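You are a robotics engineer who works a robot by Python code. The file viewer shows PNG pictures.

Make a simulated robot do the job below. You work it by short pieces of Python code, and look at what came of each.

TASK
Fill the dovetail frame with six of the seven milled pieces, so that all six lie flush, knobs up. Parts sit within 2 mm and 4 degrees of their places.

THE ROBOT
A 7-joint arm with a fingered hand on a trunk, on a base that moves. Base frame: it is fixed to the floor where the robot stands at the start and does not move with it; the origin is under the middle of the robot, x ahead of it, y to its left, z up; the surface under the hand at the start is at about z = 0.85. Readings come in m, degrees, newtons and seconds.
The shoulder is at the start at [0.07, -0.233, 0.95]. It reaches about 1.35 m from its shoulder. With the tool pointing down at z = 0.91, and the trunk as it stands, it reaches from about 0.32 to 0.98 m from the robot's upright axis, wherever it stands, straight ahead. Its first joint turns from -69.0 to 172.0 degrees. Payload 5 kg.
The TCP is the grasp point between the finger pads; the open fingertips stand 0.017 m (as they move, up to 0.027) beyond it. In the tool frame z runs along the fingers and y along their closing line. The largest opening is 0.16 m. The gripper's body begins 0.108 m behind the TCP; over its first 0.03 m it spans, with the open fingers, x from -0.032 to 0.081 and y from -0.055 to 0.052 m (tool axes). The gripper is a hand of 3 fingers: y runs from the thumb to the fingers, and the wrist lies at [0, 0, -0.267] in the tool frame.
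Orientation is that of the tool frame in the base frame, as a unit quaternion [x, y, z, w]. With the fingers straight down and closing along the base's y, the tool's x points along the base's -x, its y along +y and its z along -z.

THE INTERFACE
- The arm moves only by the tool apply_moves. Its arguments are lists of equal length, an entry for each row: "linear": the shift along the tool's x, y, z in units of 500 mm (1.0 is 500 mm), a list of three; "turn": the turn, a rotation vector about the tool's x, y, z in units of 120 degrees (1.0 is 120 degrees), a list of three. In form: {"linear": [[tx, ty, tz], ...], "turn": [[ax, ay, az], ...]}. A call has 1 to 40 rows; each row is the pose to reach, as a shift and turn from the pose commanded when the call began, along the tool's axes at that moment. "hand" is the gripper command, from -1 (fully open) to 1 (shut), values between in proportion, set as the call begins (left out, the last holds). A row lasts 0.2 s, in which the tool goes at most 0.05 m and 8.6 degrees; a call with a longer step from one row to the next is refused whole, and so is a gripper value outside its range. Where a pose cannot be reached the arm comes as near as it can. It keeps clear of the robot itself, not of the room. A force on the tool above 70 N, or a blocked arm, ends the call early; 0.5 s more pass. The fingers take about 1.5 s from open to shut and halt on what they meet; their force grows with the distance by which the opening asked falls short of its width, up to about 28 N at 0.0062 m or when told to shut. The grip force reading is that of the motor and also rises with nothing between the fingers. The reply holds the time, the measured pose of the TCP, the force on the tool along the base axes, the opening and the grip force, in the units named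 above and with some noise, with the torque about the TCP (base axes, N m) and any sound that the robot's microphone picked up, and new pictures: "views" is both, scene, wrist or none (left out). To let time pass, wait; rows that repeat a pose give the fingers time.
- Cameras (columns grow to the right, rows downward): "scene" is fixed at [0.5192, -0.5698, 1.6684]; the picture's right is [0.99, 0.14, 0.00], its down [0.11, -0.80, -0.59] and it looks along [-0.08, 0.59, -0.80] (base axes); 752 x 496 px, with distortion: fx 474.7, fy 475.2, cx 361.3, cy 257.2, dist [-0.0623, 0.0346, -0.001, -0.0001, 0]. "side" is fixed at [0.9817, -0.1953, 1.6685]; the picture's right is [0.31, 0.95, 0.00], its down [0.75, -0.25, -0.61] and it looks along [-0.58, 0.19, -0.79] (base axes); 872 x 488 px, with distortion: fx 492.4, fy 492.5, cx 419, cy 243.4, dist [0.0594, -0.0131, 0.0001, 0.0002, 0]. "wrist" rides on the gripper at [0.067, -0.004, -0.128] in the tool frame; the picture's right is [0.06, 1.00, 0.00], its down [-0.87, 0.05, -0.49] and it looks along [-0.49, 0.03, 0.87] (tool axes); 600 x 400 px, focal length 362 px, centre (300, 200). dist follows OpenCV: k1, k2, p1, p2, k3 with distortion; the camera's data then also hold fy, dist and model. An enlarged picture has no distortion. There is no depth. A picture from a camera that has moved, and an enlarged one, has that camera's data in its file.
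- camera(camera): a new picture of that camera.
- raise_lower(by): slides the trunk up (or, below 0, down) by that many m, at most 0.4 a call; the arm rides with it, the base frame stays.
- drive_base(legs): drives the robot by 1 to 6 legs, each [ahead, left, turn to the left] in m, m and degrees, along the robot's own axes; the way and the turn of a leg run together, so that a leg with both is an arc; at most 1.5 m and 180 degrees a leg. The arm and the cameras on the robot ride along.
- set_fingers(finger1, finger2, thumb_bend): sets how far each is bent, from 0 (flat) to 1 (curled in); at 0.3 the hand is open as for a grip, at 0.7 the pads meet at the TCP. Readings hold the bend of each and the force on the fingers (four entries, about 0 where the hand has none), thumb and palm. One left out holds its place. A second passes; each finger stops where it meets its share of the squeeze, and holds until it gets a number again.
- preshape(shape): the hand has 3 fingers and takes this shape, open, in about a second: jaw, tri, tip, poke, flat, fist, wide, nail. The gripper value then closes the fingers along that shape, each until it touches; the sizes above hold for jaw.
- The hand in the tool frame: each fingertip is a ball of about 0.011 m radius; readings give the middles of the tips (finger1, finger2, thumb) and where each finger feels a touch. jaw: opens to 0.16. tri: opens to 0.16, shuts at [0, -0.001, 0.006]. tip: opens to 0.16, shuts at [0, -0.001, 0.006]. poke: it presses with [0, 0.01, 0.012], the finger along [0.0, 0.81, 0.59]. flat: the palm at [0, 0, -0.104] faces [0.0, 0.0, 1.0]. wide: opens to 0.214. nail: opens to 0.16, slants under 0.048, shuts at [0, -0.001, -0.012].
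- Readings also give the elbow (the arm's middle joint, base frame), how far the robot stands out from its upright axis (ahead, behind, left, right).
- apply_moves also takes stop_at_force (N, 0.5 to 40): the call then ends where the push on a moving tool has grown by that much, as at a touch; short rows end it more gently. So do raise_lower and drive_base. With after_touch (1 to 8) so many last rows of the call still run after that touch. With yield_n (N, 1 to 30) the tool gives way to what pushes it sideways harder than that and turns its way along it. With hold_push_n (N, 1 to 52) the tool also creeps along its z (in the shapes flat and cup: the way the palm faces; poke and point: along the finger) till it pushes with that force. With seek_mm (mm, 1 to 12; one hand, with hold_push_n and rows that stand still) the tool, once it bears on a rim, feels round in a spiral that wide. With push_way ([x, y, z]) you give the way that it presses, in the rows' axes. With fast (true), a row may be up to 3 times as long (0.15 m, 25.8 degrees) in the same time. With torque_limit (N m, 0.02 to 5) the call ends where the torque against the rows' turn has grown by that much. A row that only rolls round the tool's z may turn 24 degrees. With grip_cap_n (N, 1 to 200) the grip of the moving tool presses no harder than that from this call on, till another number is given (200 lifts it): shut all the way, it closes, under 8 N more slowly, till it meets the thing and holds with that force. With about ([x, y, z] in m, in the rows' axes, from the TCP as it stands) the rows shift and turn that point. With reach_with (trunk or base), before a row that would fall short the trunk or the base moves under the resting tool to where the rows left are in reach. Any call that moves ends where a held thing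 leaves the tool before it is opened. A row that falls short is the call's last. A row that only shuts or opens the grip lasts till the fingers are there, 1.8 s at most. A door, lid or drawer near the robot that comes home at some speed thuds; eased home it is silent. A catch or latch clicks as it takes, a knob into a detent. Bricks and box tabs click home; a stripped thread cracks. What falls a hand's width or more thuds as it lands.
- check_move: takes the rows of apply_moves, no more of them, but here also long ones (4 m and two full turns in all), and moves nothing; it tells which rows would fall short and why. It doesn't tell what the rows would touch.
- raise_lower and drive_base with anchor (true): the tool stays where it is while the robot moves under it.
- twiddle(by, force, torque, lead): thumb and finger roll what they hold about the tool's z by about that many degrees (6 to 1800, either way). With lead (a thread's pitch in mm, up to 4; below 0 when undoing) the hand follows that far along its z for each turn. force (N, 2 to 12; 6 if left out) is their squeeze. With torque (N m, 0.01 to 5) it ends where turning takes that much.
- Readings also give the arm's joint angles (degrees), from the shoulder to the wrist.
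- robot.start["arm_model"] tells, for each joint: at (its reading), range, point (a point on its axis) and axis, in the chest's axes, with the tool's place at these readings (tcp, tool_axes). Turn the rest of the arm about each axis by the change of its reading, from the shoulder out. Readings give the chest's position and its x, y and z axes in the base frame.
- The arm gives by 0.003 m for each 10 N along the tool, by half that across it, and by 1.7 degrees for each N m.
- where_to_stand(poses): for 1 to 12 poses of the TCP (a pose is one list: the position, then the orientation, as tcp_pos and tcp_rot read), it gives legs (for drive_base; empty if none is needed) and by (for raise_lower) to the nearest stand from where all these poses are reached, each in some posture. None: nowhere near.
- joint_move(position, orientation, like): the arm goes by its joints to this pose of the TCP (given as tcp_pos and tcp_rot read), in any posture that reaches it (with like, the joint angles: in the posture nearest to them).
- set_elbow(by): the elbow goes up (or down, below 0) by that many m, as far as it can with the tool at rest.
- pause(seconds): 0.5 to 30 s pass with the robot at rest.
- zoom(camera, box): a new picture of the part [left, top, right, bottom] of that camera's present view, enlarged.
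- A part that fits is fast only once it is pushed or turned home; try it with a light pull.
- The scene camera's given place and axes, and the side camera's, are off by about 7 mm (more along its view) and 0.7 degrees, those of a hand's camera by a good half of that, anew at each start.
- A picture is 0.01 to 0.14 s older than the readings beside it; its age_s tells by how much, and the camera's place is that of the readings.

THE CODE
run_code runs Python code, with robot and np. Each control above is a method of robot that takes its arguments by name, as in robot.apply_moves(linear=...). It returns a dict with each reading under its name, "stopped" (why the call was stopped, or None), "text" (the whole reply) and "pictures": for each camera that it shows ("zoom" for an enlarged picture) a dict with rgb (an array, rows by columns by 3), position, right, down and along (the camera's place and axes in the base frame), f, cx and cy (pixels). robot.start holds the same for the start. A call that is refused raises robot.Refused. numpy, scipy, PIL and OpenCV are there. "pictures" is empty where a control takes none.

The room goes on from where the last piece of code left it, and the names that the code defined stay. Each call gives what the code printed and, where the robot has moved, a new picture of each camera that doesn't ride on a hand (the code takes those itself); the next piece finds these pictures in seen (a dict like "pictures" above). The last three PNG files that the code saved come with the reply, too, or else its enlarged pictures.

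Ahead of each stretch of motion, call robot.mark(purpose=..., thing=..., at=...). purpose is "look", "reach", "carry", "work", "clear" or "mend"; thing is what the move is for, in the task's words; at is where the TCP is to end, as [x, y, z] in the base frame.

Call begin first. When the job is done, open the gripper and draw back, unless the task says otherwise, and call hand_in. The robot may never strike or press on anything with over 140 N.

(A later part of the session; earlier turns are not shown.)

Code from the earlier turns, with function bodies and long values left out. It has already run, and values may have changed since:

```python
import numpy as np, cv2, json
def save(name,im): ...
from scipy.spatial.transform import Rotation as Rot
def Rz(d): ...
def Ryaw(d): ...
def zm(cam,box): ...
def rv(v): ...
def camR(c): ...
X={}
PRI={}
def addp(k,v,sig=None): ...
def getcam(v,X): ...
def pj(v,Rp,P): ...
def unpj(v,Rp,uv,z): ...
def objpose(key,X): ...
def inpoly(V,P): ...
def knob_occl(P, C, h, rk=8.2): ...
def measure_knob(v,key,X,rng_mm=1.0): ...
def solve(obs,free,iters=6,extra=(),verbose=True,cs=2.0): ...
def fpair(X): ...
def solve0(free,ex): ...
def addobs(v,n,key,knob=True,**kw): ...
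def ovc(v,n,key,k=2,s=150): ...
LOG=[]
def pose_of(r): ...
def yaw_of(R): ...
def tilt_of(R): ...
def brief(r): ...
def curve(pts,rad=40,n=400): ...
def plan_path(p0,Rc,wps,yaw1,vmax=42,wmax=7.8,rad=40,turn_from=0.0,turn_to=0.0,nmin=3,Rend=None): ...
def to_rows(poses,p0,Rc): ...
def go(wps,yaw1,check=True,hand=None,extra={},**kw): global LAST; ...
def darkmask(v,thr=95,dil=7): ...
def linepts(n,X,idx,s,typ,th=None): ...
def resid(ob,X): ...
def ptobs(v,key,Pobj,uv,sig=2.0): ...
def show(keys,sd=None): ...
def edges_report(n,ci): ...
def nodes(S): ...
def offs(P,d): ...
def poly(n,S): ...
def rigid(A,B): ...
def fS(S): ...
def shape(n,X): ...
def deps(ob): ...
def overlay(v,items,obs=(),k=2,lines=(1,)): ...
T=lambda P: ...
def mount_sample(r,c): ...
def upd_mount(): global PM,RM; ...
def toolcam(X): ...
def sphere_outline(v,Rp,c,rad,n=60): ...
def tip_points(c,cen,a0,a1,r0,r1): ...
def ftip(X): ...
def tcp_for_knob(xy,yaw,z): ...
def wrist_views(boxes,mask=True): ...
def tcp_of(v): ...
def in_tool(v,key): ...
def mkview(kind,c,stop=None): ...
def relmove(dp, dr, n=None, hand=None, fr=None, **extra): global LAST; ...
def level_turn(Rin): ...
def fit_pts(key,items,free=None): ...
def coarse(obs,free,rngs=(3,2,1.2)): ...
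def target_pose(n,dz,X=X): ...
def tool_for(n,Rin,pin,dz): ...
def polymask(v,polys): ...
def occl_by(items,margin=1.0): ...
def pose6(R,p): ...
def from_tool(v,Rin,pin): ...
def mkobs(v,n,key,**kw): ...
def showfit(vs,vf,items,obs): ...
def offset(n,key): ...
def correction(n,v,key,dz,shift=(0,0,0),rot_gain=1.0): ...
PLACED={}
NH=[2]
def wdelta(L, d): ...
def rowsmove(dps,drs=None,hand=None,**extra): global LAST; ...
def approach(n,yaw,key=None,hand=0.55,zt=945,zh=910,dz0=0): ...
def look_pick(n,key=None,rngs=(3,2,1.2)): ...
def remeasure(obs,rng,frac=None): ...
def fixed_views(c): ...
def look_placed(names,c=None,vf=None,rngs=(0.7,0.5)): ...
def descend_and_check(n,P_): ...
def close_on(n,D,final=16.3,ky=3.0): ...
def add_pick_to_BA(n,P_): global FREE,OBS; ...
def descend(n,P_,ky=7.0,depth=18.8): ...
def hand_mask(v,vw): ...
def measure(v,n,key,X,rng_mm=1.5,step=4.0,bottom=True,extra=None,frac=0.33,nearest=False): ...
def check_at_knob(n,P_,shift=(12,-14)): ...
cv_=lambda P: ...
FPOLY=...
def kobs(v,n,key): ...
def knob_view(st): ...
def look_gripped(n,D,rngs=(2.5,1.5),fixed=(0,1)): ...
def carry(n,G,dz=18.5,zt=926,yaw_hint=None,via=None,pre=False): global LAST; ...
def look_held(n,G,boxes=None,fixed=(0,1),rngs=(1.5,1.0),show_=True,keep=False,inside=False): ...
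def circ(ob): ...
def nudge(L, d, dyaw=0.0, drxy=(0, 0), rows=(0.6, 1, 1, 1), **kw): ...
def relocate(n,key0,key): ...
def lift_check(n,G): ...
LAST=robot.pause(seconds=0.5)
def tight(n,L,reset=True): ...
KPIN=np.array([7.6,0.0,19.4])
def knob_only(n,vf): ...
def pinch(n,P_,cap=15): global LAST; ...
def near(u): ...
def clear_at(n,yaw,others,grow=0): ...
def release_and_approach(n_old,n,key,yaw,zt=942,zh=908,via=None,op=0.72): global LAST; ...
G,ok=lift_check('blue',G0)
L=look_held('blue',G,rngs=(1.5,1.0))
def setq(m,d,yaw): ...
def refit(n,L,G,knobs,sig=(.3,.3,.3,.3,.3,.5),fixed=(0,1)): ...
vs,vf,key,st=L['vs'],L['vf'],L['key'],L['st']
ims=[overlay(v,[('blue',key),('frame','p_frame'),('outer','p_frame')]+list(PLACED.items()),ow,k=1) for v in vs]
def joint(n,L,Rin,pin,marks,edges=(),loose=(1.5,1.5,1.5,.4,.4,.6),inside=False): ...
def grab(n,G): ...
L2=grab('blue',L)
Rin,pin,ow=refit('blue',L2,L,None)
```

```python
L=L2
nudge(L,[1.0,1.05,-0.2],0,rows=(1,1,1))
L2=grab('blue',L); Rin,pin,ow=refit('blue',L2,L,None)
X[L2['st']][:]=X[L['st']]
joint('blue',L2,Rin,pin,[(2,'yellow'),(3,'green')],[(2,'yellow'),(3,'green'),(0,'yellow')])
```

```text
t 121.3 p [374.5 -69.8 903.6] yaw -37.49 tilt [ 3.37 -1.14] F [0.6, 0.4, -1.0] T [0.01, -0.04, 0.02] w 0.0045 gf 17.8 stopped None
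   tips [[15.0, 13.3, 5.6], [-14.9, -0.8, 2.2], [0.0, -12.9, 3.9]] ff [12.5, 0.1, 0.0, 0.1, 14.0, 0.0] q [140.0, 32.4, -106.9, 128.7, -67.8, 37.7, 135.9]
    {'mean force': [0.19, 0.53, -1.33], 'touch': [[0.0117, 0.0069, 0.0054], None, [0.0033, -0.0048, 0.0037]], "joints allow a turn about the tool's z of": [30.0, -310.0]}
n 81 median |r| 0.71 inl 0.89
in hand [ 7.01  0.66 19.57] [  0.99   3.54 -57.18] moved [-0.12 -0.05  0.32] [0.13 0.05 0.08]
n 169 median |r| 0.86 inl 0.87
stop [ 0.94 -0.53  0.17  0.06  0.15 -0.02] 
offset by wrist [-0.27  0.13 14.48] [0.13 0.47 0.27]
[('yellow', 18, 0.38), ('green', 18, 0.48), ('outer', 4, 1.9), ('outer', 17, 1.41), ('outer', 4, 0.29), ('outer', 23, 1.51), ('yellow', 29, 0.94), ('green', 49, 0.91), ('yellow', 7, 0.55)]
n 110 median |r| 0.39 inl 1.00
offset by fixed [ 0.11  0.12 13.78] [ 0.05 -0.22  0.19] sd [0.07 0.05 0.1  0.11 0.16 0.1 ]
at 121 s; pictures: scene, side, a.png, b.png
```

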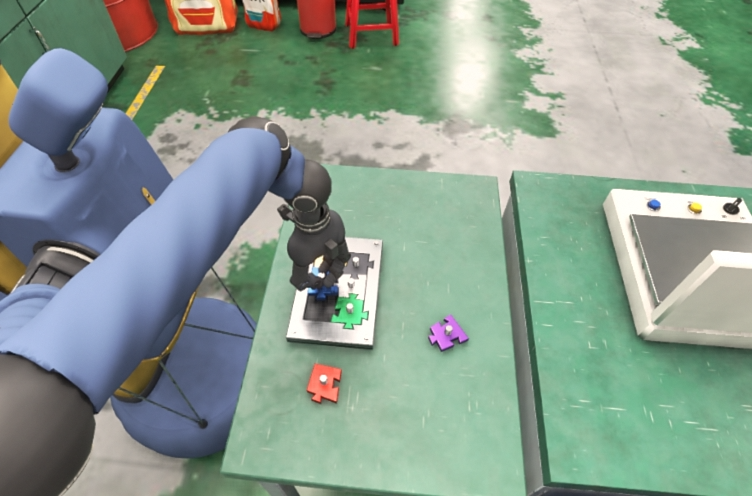

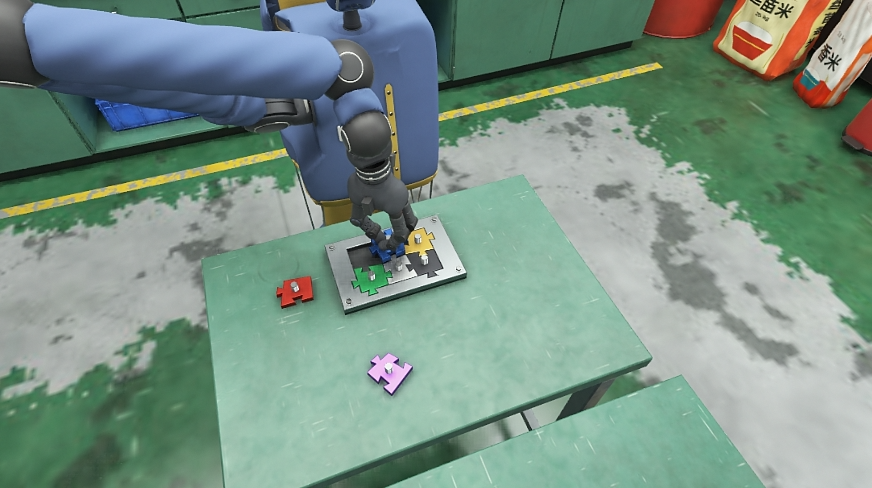

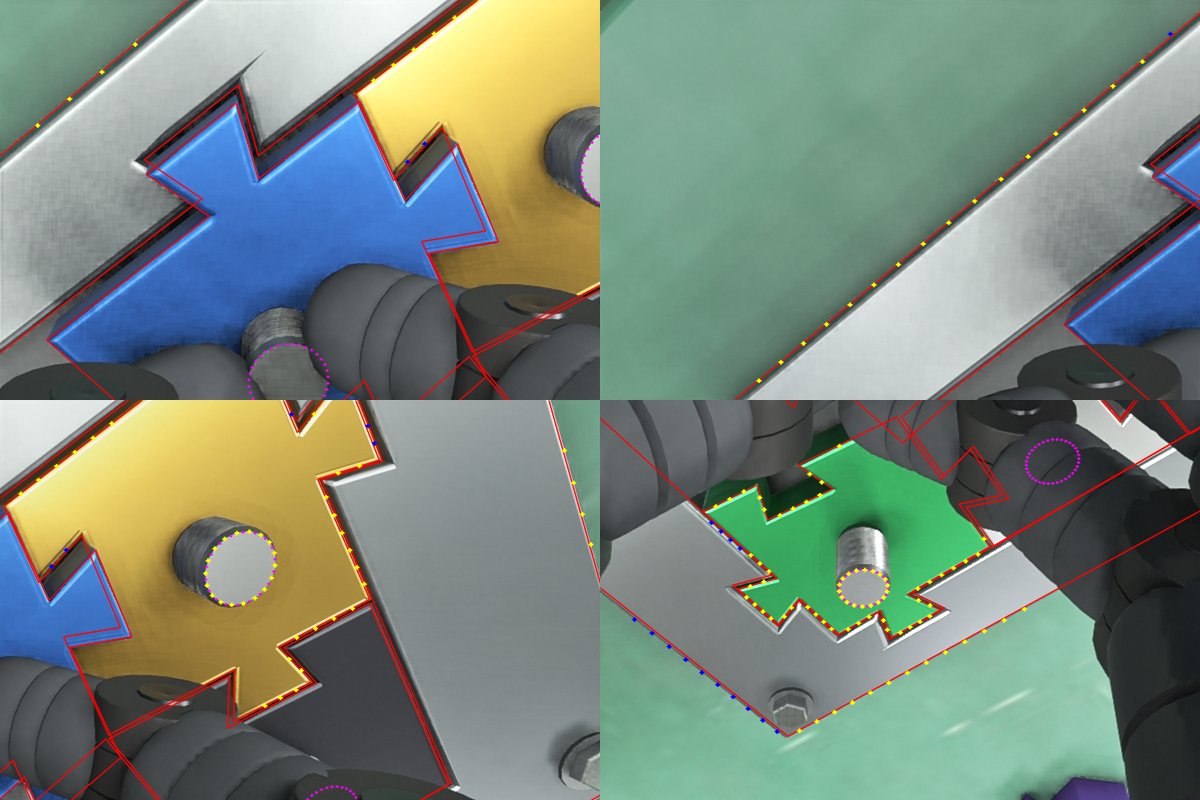

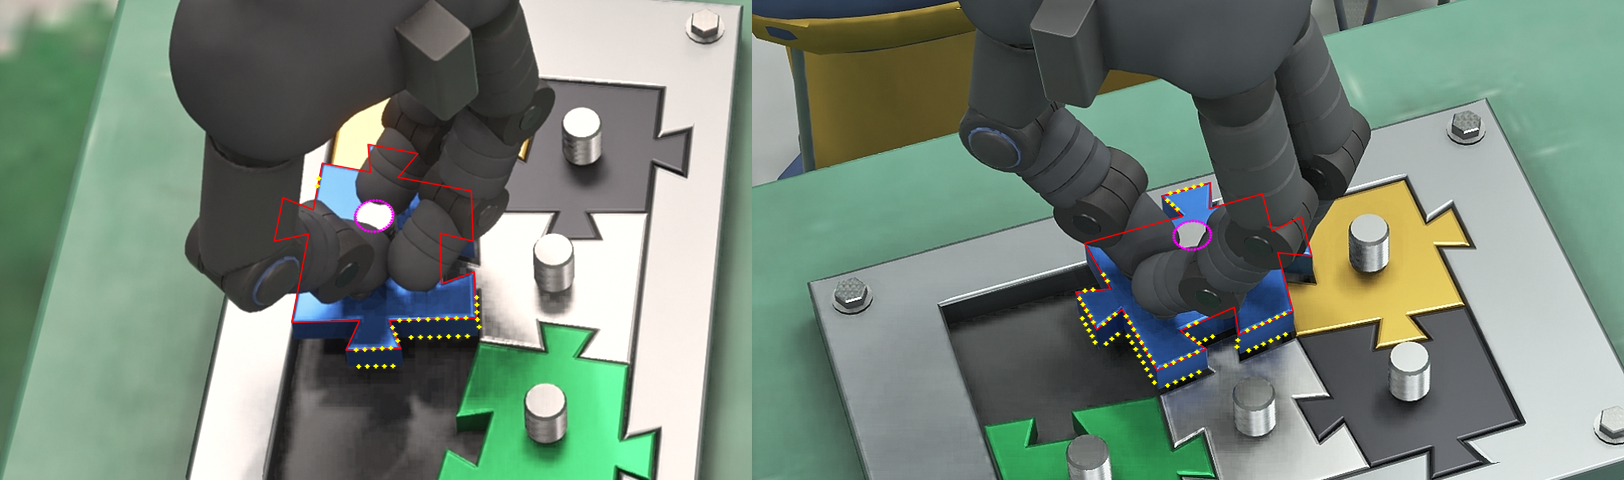

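```python
L=L2
rowsmove([wdelta(L,[0.25,0,-z]) for z in (1.5,3,5,8,11,13.5,15.2)],stop_at_force=4.5)
L2=grab('blue',L); X[L2['st']][:]=X[L['st']]
joint('blue',L2,L['Rin'],L['pin'],[(3,'green')],[(2,'yellow'),(3,'green'),(0,'yellow')],inside=True)
```

```text
t 123.4 p [376.4 -69.4 889.7] yaw -37.49 tilt [ 3.37 -1.14] F [1.0, 1.1, 0.7] T [0.0, 0.02, 0.07] w 0.0033 gf 17.6 stopped stopped in row 7: the force on the tool changed by as much as was asked; the commanded pose now lies on the row's line, as far along as the tool got
   tips [[15.0, 13.3, 5.6], [-14.9, -0.8, 2.2], [0.0, -12.9, 3.9]] ff [13.8, 0.0, 0.0, 0.0, 14.6, 0.0] q [138.8, 32.3, -107.0, 129.2, -67.5, 36.2, 136.3]
    {'touch': [[0.0123, 0.0067, 0.0056], None, [0.0028, -0.0051, 0.0036]], "joints allow a turn about the tool's z of": [30.0, -310.0], 'stopped in row 7': "the force on the tool changed by as much as was asked; the commanded pose now lies on the row's line, as far along as the tool got"}
n 168 median |r| 0.87 inl 0.90
stop [ 0.68 -0.87  0.11  0.26 -0.23  0.07] 
offset by wrist [ 1.54 -0.31  0.18] [0.27 0.14 0.4 ]
[('green', 18, 0.32), ('outer', 3, 0.54), ('outer', 14, 0.87), ('outer', 24, 0.38), ('yellow', 37, 0.65), ('green', 57, 1.14), ('yellow', 15, 0.93)]
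n 40 median |r| 0.50 inl 1.00
offset by fixed [ 1.29 -0.08  0.01] [-0.01  0.49  0.41] sd [0.13 0.09 0.2  0.19 0.27 0.18]
at 123 s; pictures: scene, side, a.png, b.png
```

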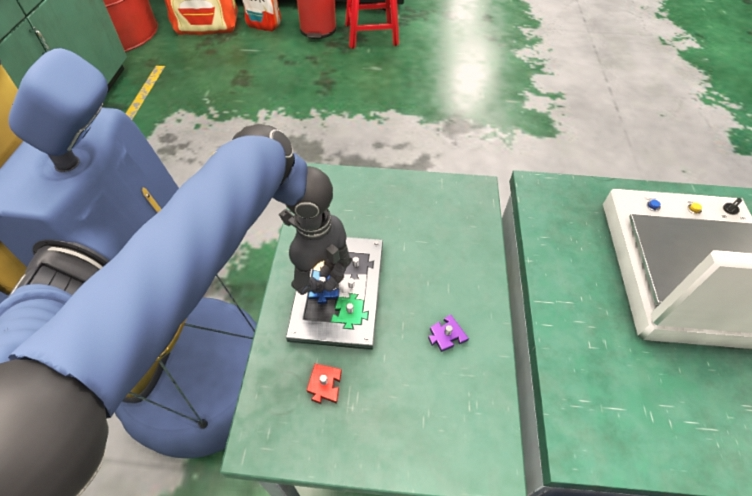

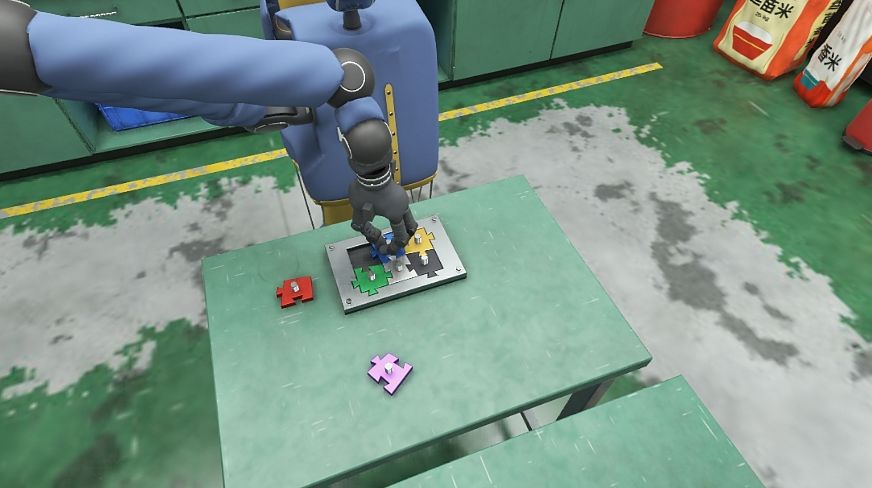

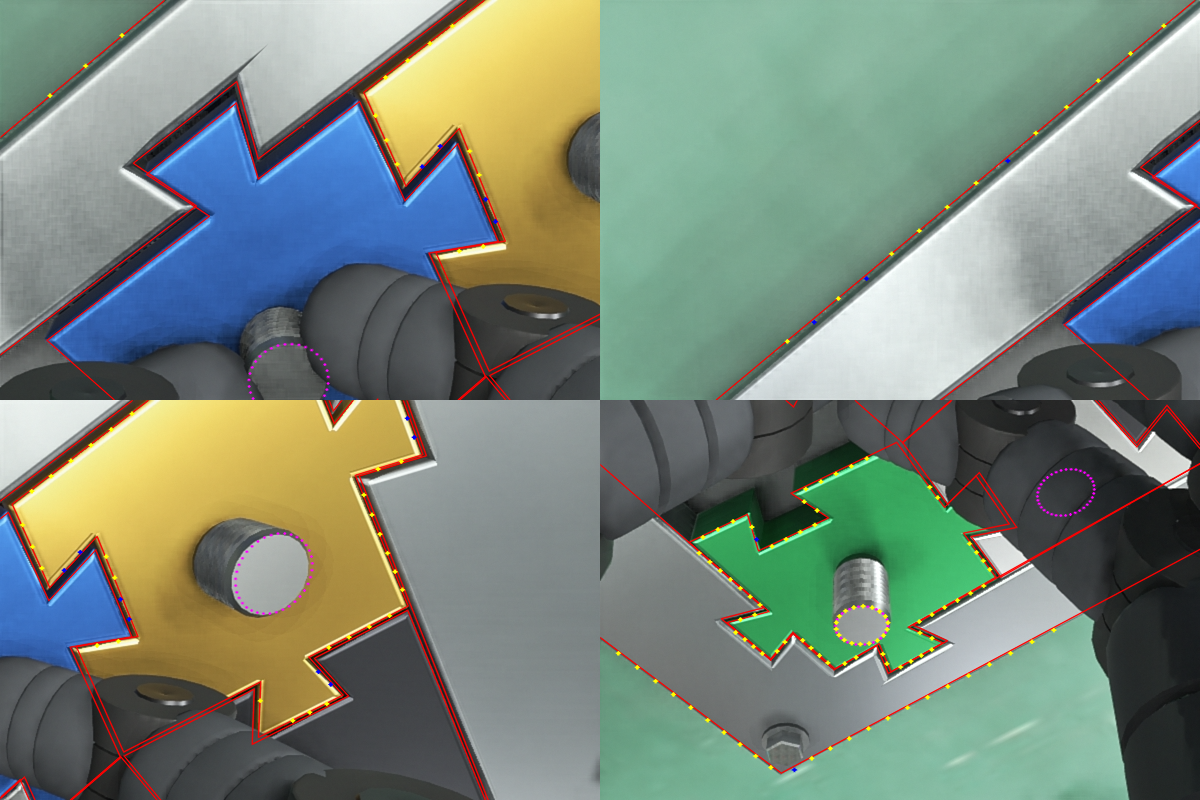

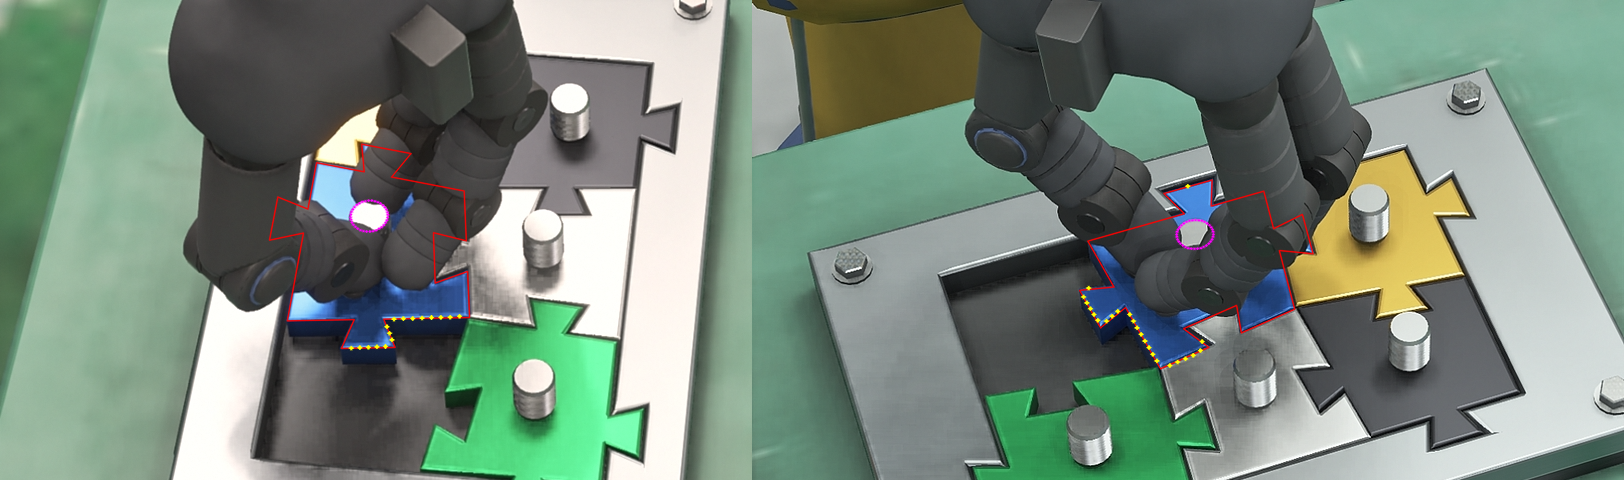

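```python
L=L2
nudge(L,[-1.15,0.15,0.2],0,rows=(0.6,1,1))
L2=grab('blue',L); X[L2['st']][:]=X[L['st']]
joint('blue',L2,L['Rin'],L['pin'],[(3,'green')],[(2,'yellow'),(3,'green'),(0,'yellow')],inside=True)
vf=fixed_views(target_pose('white',0)[1])
for m in ('white','green','black'): knob_only(m,vf)
```

```text
t 124.1 p [376.  -69.4 891.2] yaw -37.49 tilt [ 3.37 -1.14] F [-0.1, 0.5, -0.5] T [-0.01, 0.0, 0.01] w 0.0032 gf 18.0 stopped None
   tips [[15.0, 13.3, 5.6], [-14.9, -0.8, 2.2], [0.0, -12.9, 3.9]] ff [13.1, 0.0, 0.1, 0.0, 14.3, 0.1] q [138.9, 32.3, -107.0, 129.2, -67.5, 36.3, 136.4]
    {'touch': [[0.012, 0.0053, 0.0057], None, [0.0033, -0.0056, 0.0036]], "joints allow a turn about the tool's z of": [30.0, -310.0]}
n 163 median |r| 1.17 inl 0.83
stop [ 0.67 -0.35  0.43  0.36 -0.   -0.26] 
offset by wrist [0.98 0.75 1.75] [ 0.39  0.33 -0.01]
[('green', 18, 0.4), ('outer', 3, 2.07), ('outer', 15, 2.44), ('outer', 24, 1.59), ('yellow', 33, 0.66), ('green', 57, 1.64), ('yellow', 13, 1.14)]
n 45 median |r| 0.94 inl 0.91
offset by fixed [1.01 0.14 1.01] [0.45 1.02 0.64] sd [0.13 0.09 0.21 0.19 0.27 0.2 ]
white knob-only offset [0.77 0.21 0.42] [18, 18] [np.float64(0.13), np.float64(0.64)]
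green knob-only offset [0.05 0.15 0.22] [18, 18] [np.float64(0.24), np.float64(0.53)]
black knob-only offset [ 0.4  -0.09  0.25] [18, 18] [np.float64(0.27), np.float64(0.24)]
at 124 s; pictures: scene, side, a.png, b.png
```

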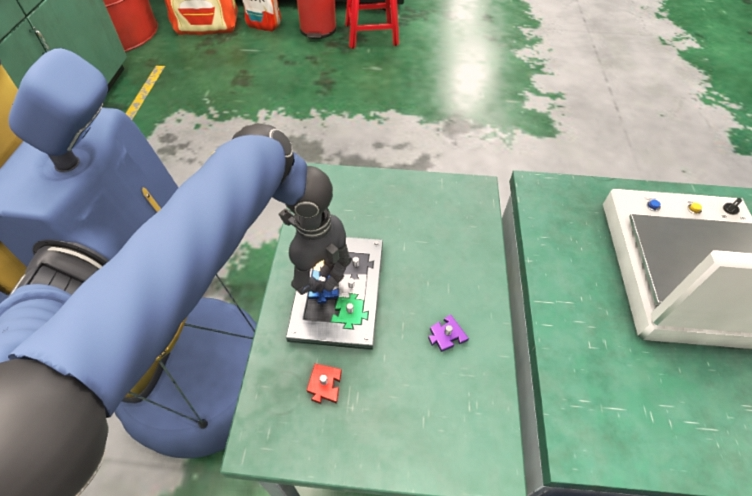

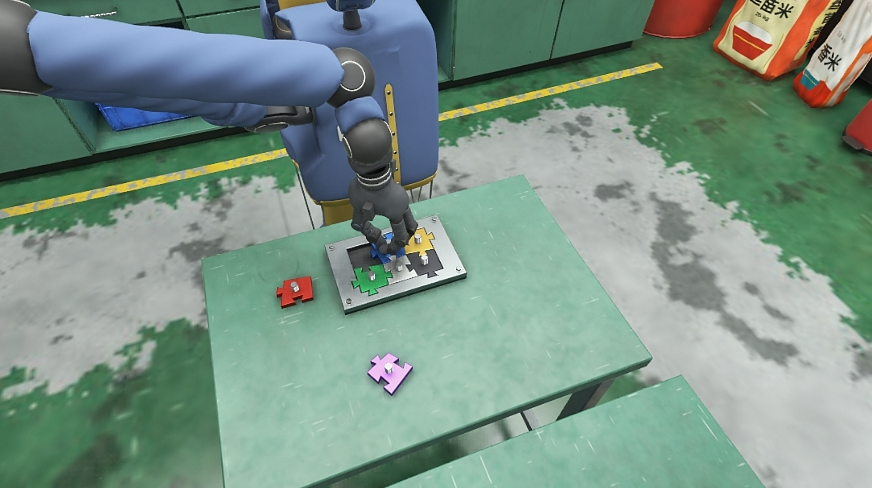

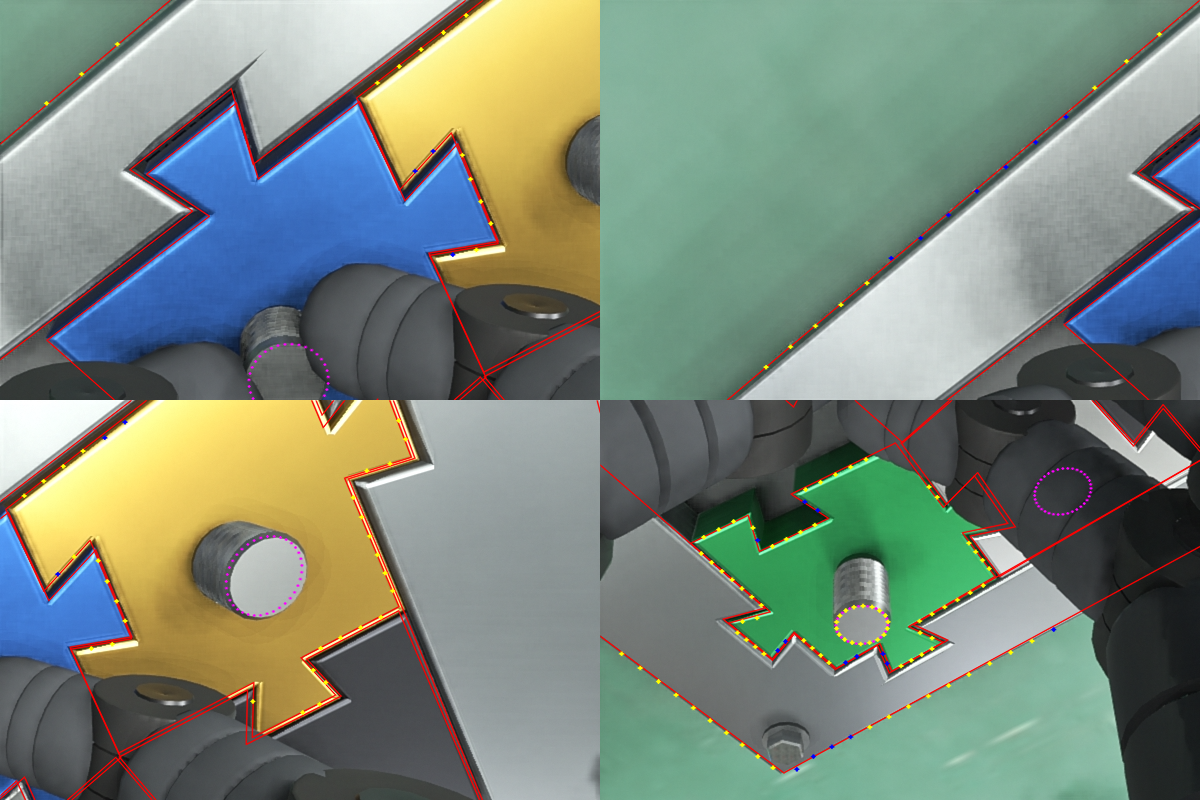

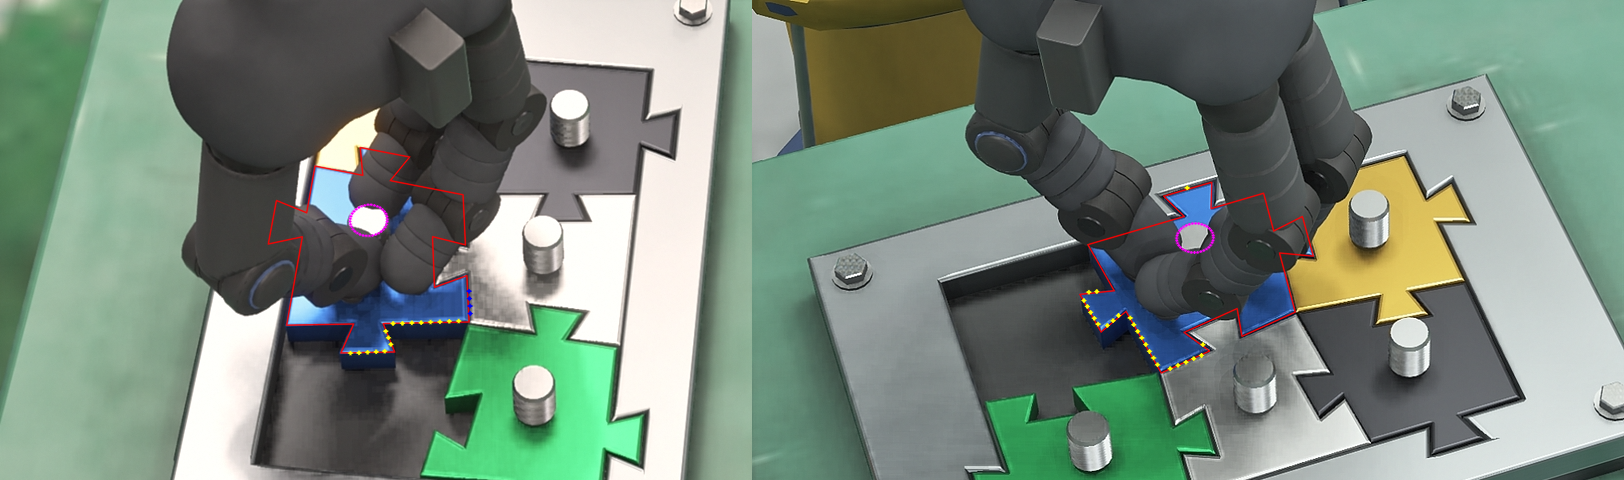

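```python
L=L2
nudge(L,[-0.75,-0.05,-0.6],0,rows=(1,1,1))
L2=grab('blue',L); X[L2['st']][:]=X[L['st']]
joint('blue',L2,L['Rin'],L['pin'],[(2,'yellow'),(3,'green')],[(2,'yellow'),(3,'green'),(0,'yellow')],inside=True)
```

```text
t 124.8 p [374.4 -68.2 891.4] yaw -37.49 tilt [ 3.37 -1.14] F [1.4, -1.1, -1.1] T [-0.08, -0.02, -0.03] w 0.0032 gf 18.2 stopped None
   tips [[15.0, 13.3, 5.6], [-14.9, -0.8, 2.2], [0.0, -12.9, 3.9]] ff [12.8, 0.1, 0.0, 0.0, 14.7, 0.0] q [138.9, 32.3, -106.8, 129.4, -67.5, 36.2, 136.6]
    {'mean force': [0.88, -0.86, -0.69], 'touch': [[0.0121, 0.006, 0.0061], None, [0.0028, -0.0057, 0.0063]], "joints allow a turn about the tool's z of": [30.0, -310.0]}
n 180 median |r| 1.15 inl 0.95
stop [ 0.18 -1.15  1.6   0.49  0.01  0.07] 
offset by wrist [-0.62  0.93  1.64] [0.52 0.33 0.36]
[('yellow', 18, 1.43), ('green', 18, 0.26), ('outer', 5, 0.35), ('outer', 15, 0.65), ('outer', 24, 0.44), ('yellow', 32, 1.75), ('green', 59, 1.59), ('yellow', 9, 1.06)]
n 49 median |r| 0.58 inl 0.94
offset by fixed [-0.39  0.45  1.17] [0.72 0.77 0.4 ] sd [0.1  0.08 0.2  0.17 0.26 0.22]
at 125 s; pictures: scene, side, a.png, b.png
```

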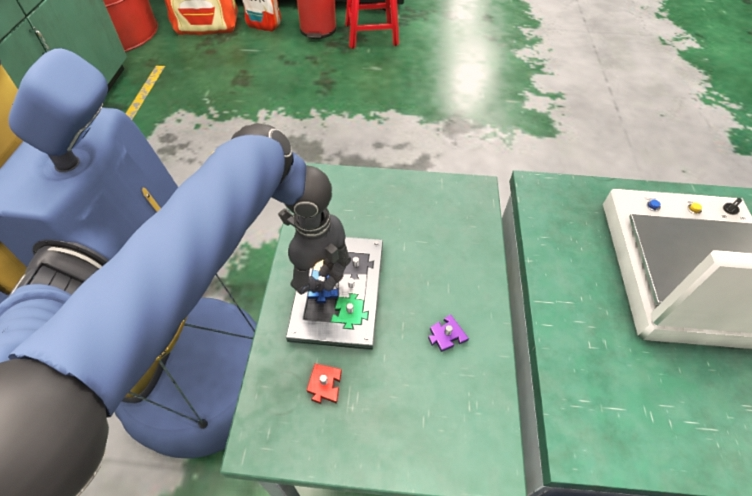

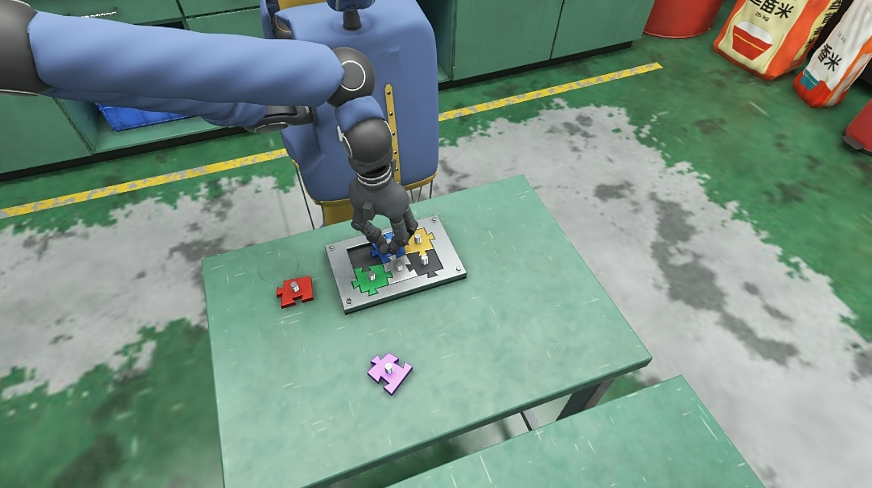

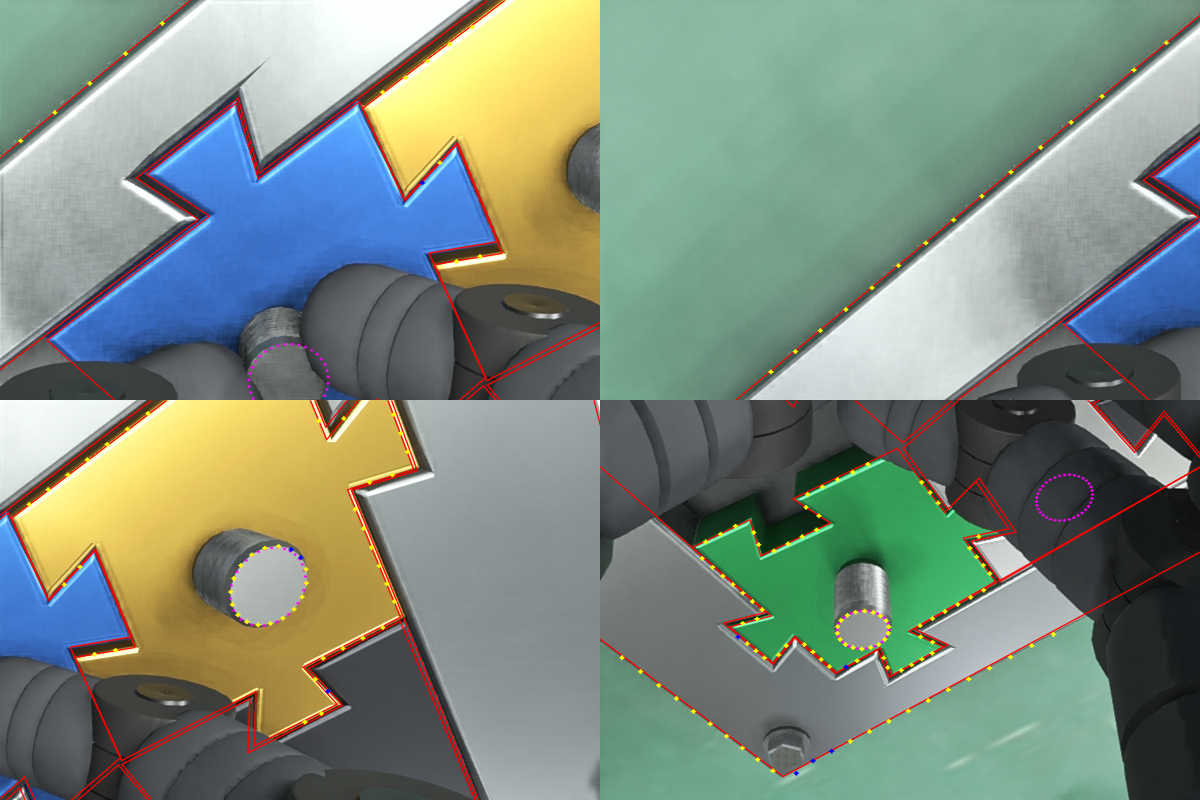

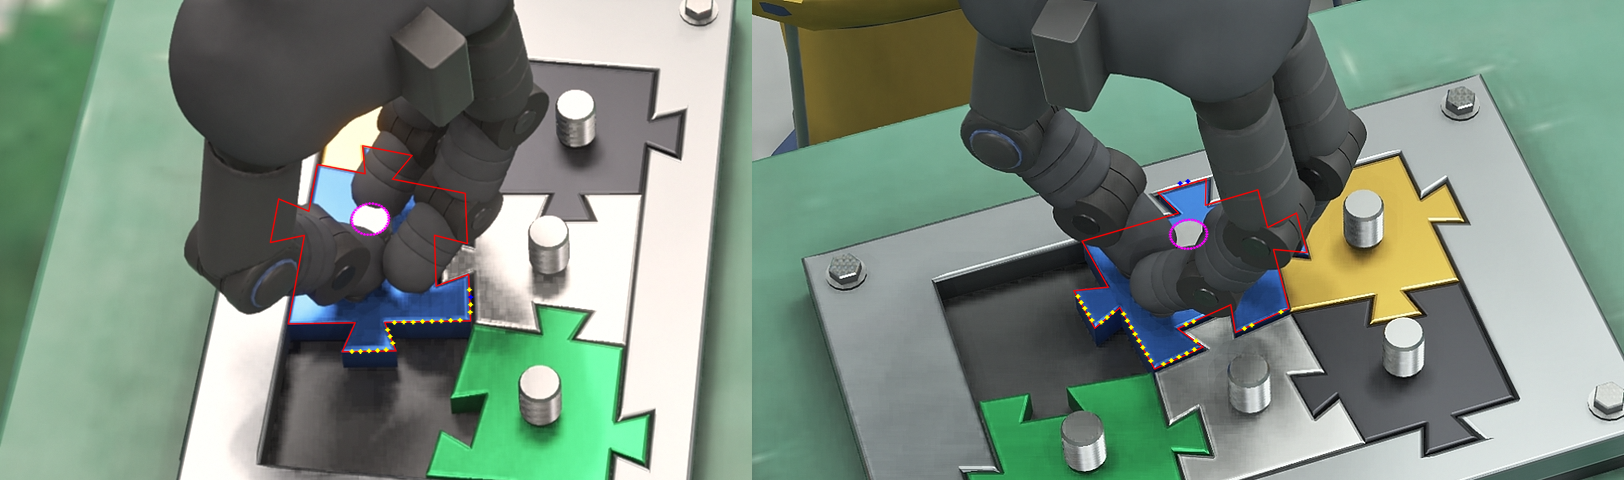

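```python
def release_and_approach(n_old,n,key,yaw,zt=942,zh=908,via=None,op=0.72,up=0.9):
    global LAST
    addp('q_'+n_old,pose6(*target_pose(n_old,0))[:4],[2,2,2,1]); PLACED[n_old]='q_'+n_old
    p0,Rc=pose_of(LAST)
    robot.mark(purpose='clear',thing=n_old+' piece',at=[p0[0]/1000,p0[1]/1000,0.92])
    rowsmove([[0,0,-up*.5],[0,0,-up],[0,0,-up]] if up else [np.zeros(3)],hand=op)
    if LAST['gripper_width']<0.017: print('NOT OPEN'); return False
    p0,Rc=pose_of(LAST)
    tg=np.r_[X[key][:2],zh]-Ryaw(yaw)@np.r_[KPIN[:2],0]
    robot.mark(purpose='reach',thing=n+' piece',at=[tg[0]/1000,tg[1]/1000,0.881])
    poses=plan_path(p0,Rc,[np.r_[p0[:2],zt]]+(via or [])+[np.r_[tg[:2],zt],tg],yaw,rad=28,turn_from=28,turn_to=15); poses.append(poses[-1])
    lin,tr=to_rows(poses,p0,Rc); c=robot.check_move(linear=lin,turn=tr)['text']
    if not c.startswith('every row'): raise RuntimeError(c)
    LAST=robot.apply_moves(linear=lin,turn=tr,hand=0.6); LOG.append(LAST); print('rows',len(lin)); brief(LAST); return True
ok=release_and_approach('blue','red','p_red2',33,zt=942,up=0)
if ok:
    P_=look_pick('red','p_red2')
    vf=fixed_views(target_pose('white',0)[1])
    for m in PLACED:
        try: knob_only(m,vf)
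        except Exception as e: print(m,e)
    save('b.png',np.hstack([v['cam']['rgb'][:480] for v in vf]))
```

```text
t 126.1 p [374.2 -68.2 891.2] yaw -37.49 tilt [ 3.37 -1.14] F [-0.5, 0.0, -0.5] T [-0.03, -0.02, 0.02] w 0.0225 gf 0.1 stopped None
   tips [[15.0, 22.1, 6.7], [-14.9, 19.7, 6.0], [0.0, -23.0, 5.0]] ff [0.1, 0.0, 0.0, 0.0, 0.0, 0.0] q [138.8, 32.3, -106.8, 129.4, -67.5, 36.2, 136.6]
    {'mean force': [-0.06, -0.08, 0.1], "joints allow a turn about the tool's z of": [30.0, -310.0]}
rows 14
t 129.3 p [ 414.  -259.9  906.1] yaw 33.10 tilt [0.11 0.03] F [1.1, -0.5, -0.8] T [0.04, -0.01, -0.03] w 0.0327 gf 0.0 stopped None
   tips [[15.2, 27.2, 5.6], [-15.1, 27.3, 6.0], [-0.4, -28.4, 5.0]] ff [0.0, 0.0, 0.0, 0.0, 0.0, 0.0] q [150.8, 43.4, -126.5, 125.7, -74.1, 38.6, 40.2]
    {"joints allow a turn about the tool's z of": [130.0, -210.0]}
n 127 median |r| 0.62 inl 0.94
n 146 median |r| 0.62 inl 0.95
stop [-0.23  1.19 -0.35 -0.06  0.04 -0.04] knob in tool [ 7.2   0.02 43.42] [  0.04  -0.04 -57.3 ]
green knob-only offset [0.04 0.11 0.32] [18, 18] [np.float64(0.3), np.float64(0.29)]
black knob-only offset [ 0.41 -0.09  0.26] [18, 18] [np.float64(0.16), np.float64(0.29)]
yellow knob-only offset [0.37 0.14 0.2 ] [18, 18] [np.float64(0.24), np.float64(0.32)]
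white knob-only offset [0.67 0.34 0.4 ] [18, 18] [np.float64(0.3), np.float64(0.29)]
blue knob-only offset [-0.35  0.72  0.22] [18, 18] [np.float64(0.98), np.float64(0.29)]
at 129 s; pictures: scene, side, w.png, a.png, b.png
```

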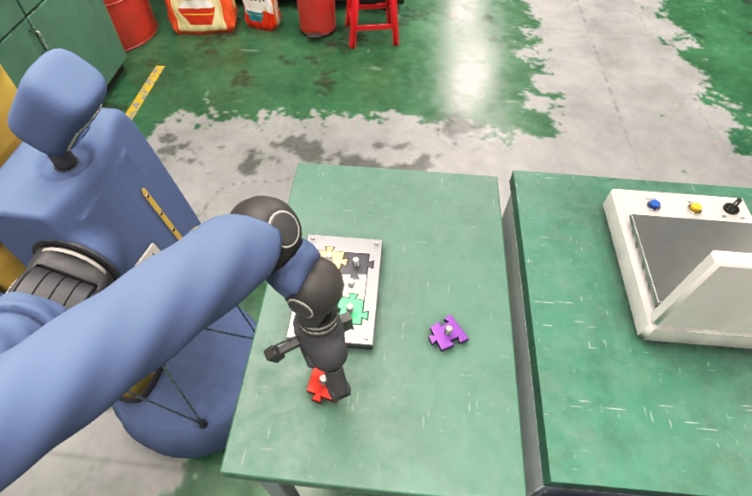

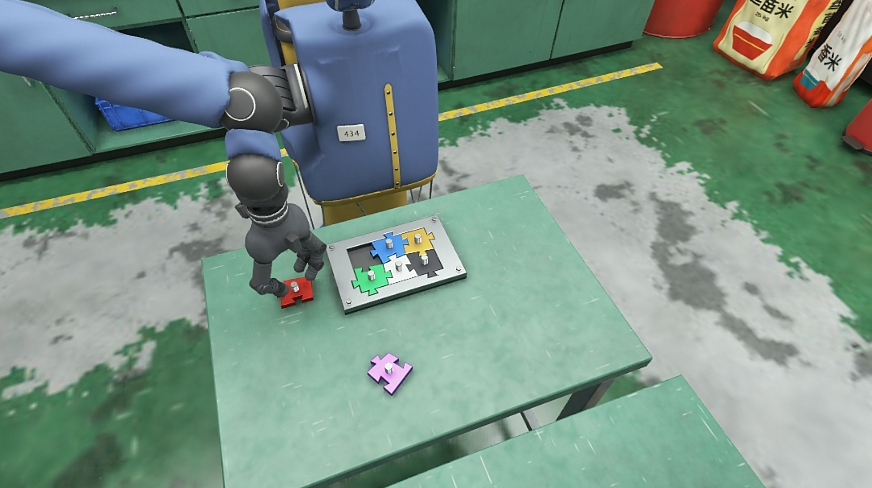

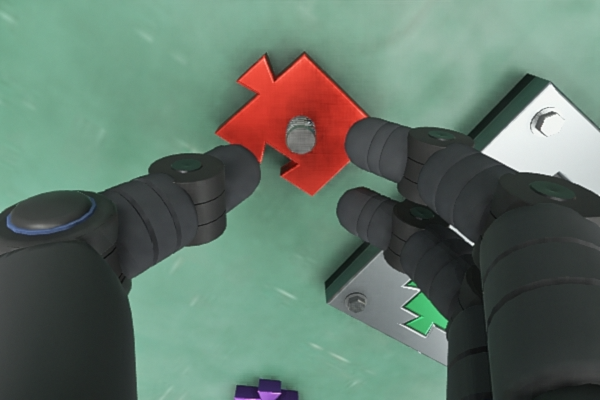

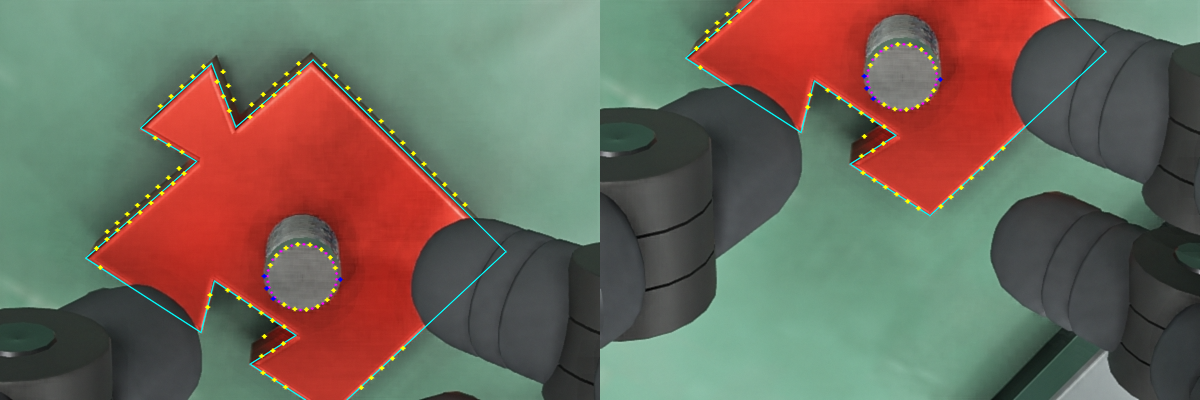

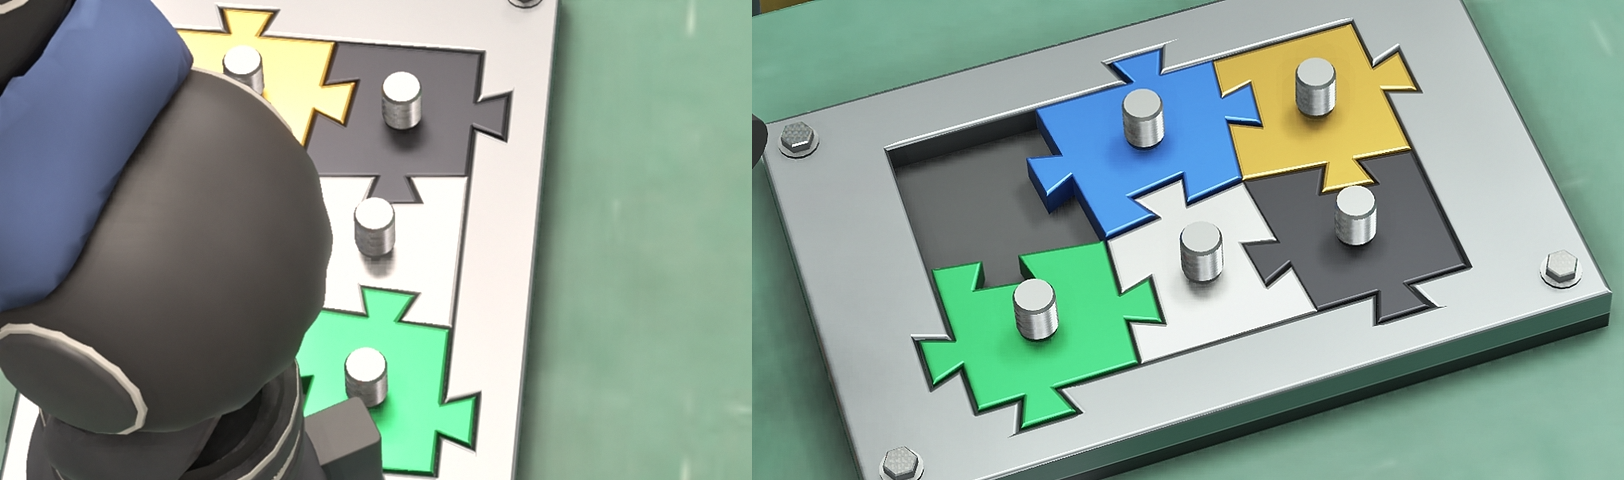

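```python
setq('white',(0.67,0.34,0.35),0.35); setq('green',(0.04,0.11,0.3),0.4); setq('black',(0.41,-0.09,0.3),0.3); setq('yellow',(0.37,0.14,0.3),0.2); setq('blue',(-0.35,0.72,0.3),0.4)
VF5=vf
for m in ('blue','green'):
    key='q_'+m; PRI[key]=(X[key].copy(),np.array([1,1,1,0.02]))
    o=[mkobs(vf[1],m,key,step=3,bottom=True,nearest=True,extra=occl_by([(a,b) for a,b in PLACED.items() if a!=m],-0.5)),kobs(vf[1],m,key)]
    for rg in (0.7,0.5): remeasure(o,rg,0.4); solve(o,[key],verbose=False)
    print(m,offset(m,key))
    if m=='blue': ob=o
save('c.png',overlay(vf[1],[('frame','p_frame')]+list(PLACED.items()),ob+o,k=2))
n='red'
Rin,pin=in_tool(P_['vs'][0],P_['key']); dp=pin-KPIN-[0,0,0.8]; print('dp',dp)
rowsmove([[dp[0]*a,dp[1]*a,dp[2]*b] for a,b in ((.5,.15),(.9,.34),(1,.53),(1,.72),(1,.88),(1,.97),(1,1),(1,1))],hand=0.7,stop_at_force=4)
D=check_at_knob(n,P_,shift=(10,-12))
print(D['pin']-KPIN, LAST.get('touch'))
```

```text
blue (array([-0.64,  0.73,  0.3 ]), array([ 0.  ,  0.  , -0.03]))
green (array([-0.04,  0.03,  0.3 ]), array([0. , 0. , 0.2]))
dp [-0.4   0.02 23.22]
t 131.0 p [ 415.7 -258.7  881.5] yaw 33.10 tilt [0.11 0.03] F [-0.6, 0.5, 0.6] T [0.0, 0.03, -0.04] w 0.0233 gf 0.0 stopped None
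   tips [[14.7, 21.9, 6.3], [-14.7, 21.6, 6.5], [-0.2, -24.0, 5.8]] ff [0.0, 0.0, 0.0, 0.0, 0.0, 0.1] q [149.2, 43.6, -127.3, 126.8, -72.4, 36.3, 41.5]
    {"joints allow a turn about the tool's z of": [130.0, -210.0]}
n 118 median |r| 0.61 inl 0.96
n 120 median |r| 0.50 inl 0.96
stop [ 1.31  0.3  -0.71  0.16  0.    0.03] knob in tool [ 9.47  0.8  18.98] [ -0.15   0.16 -57.3 ]
[ 1.87  0.8  -0.42] None
at 131 s; pictures: scene, side, c.png, a.png
```

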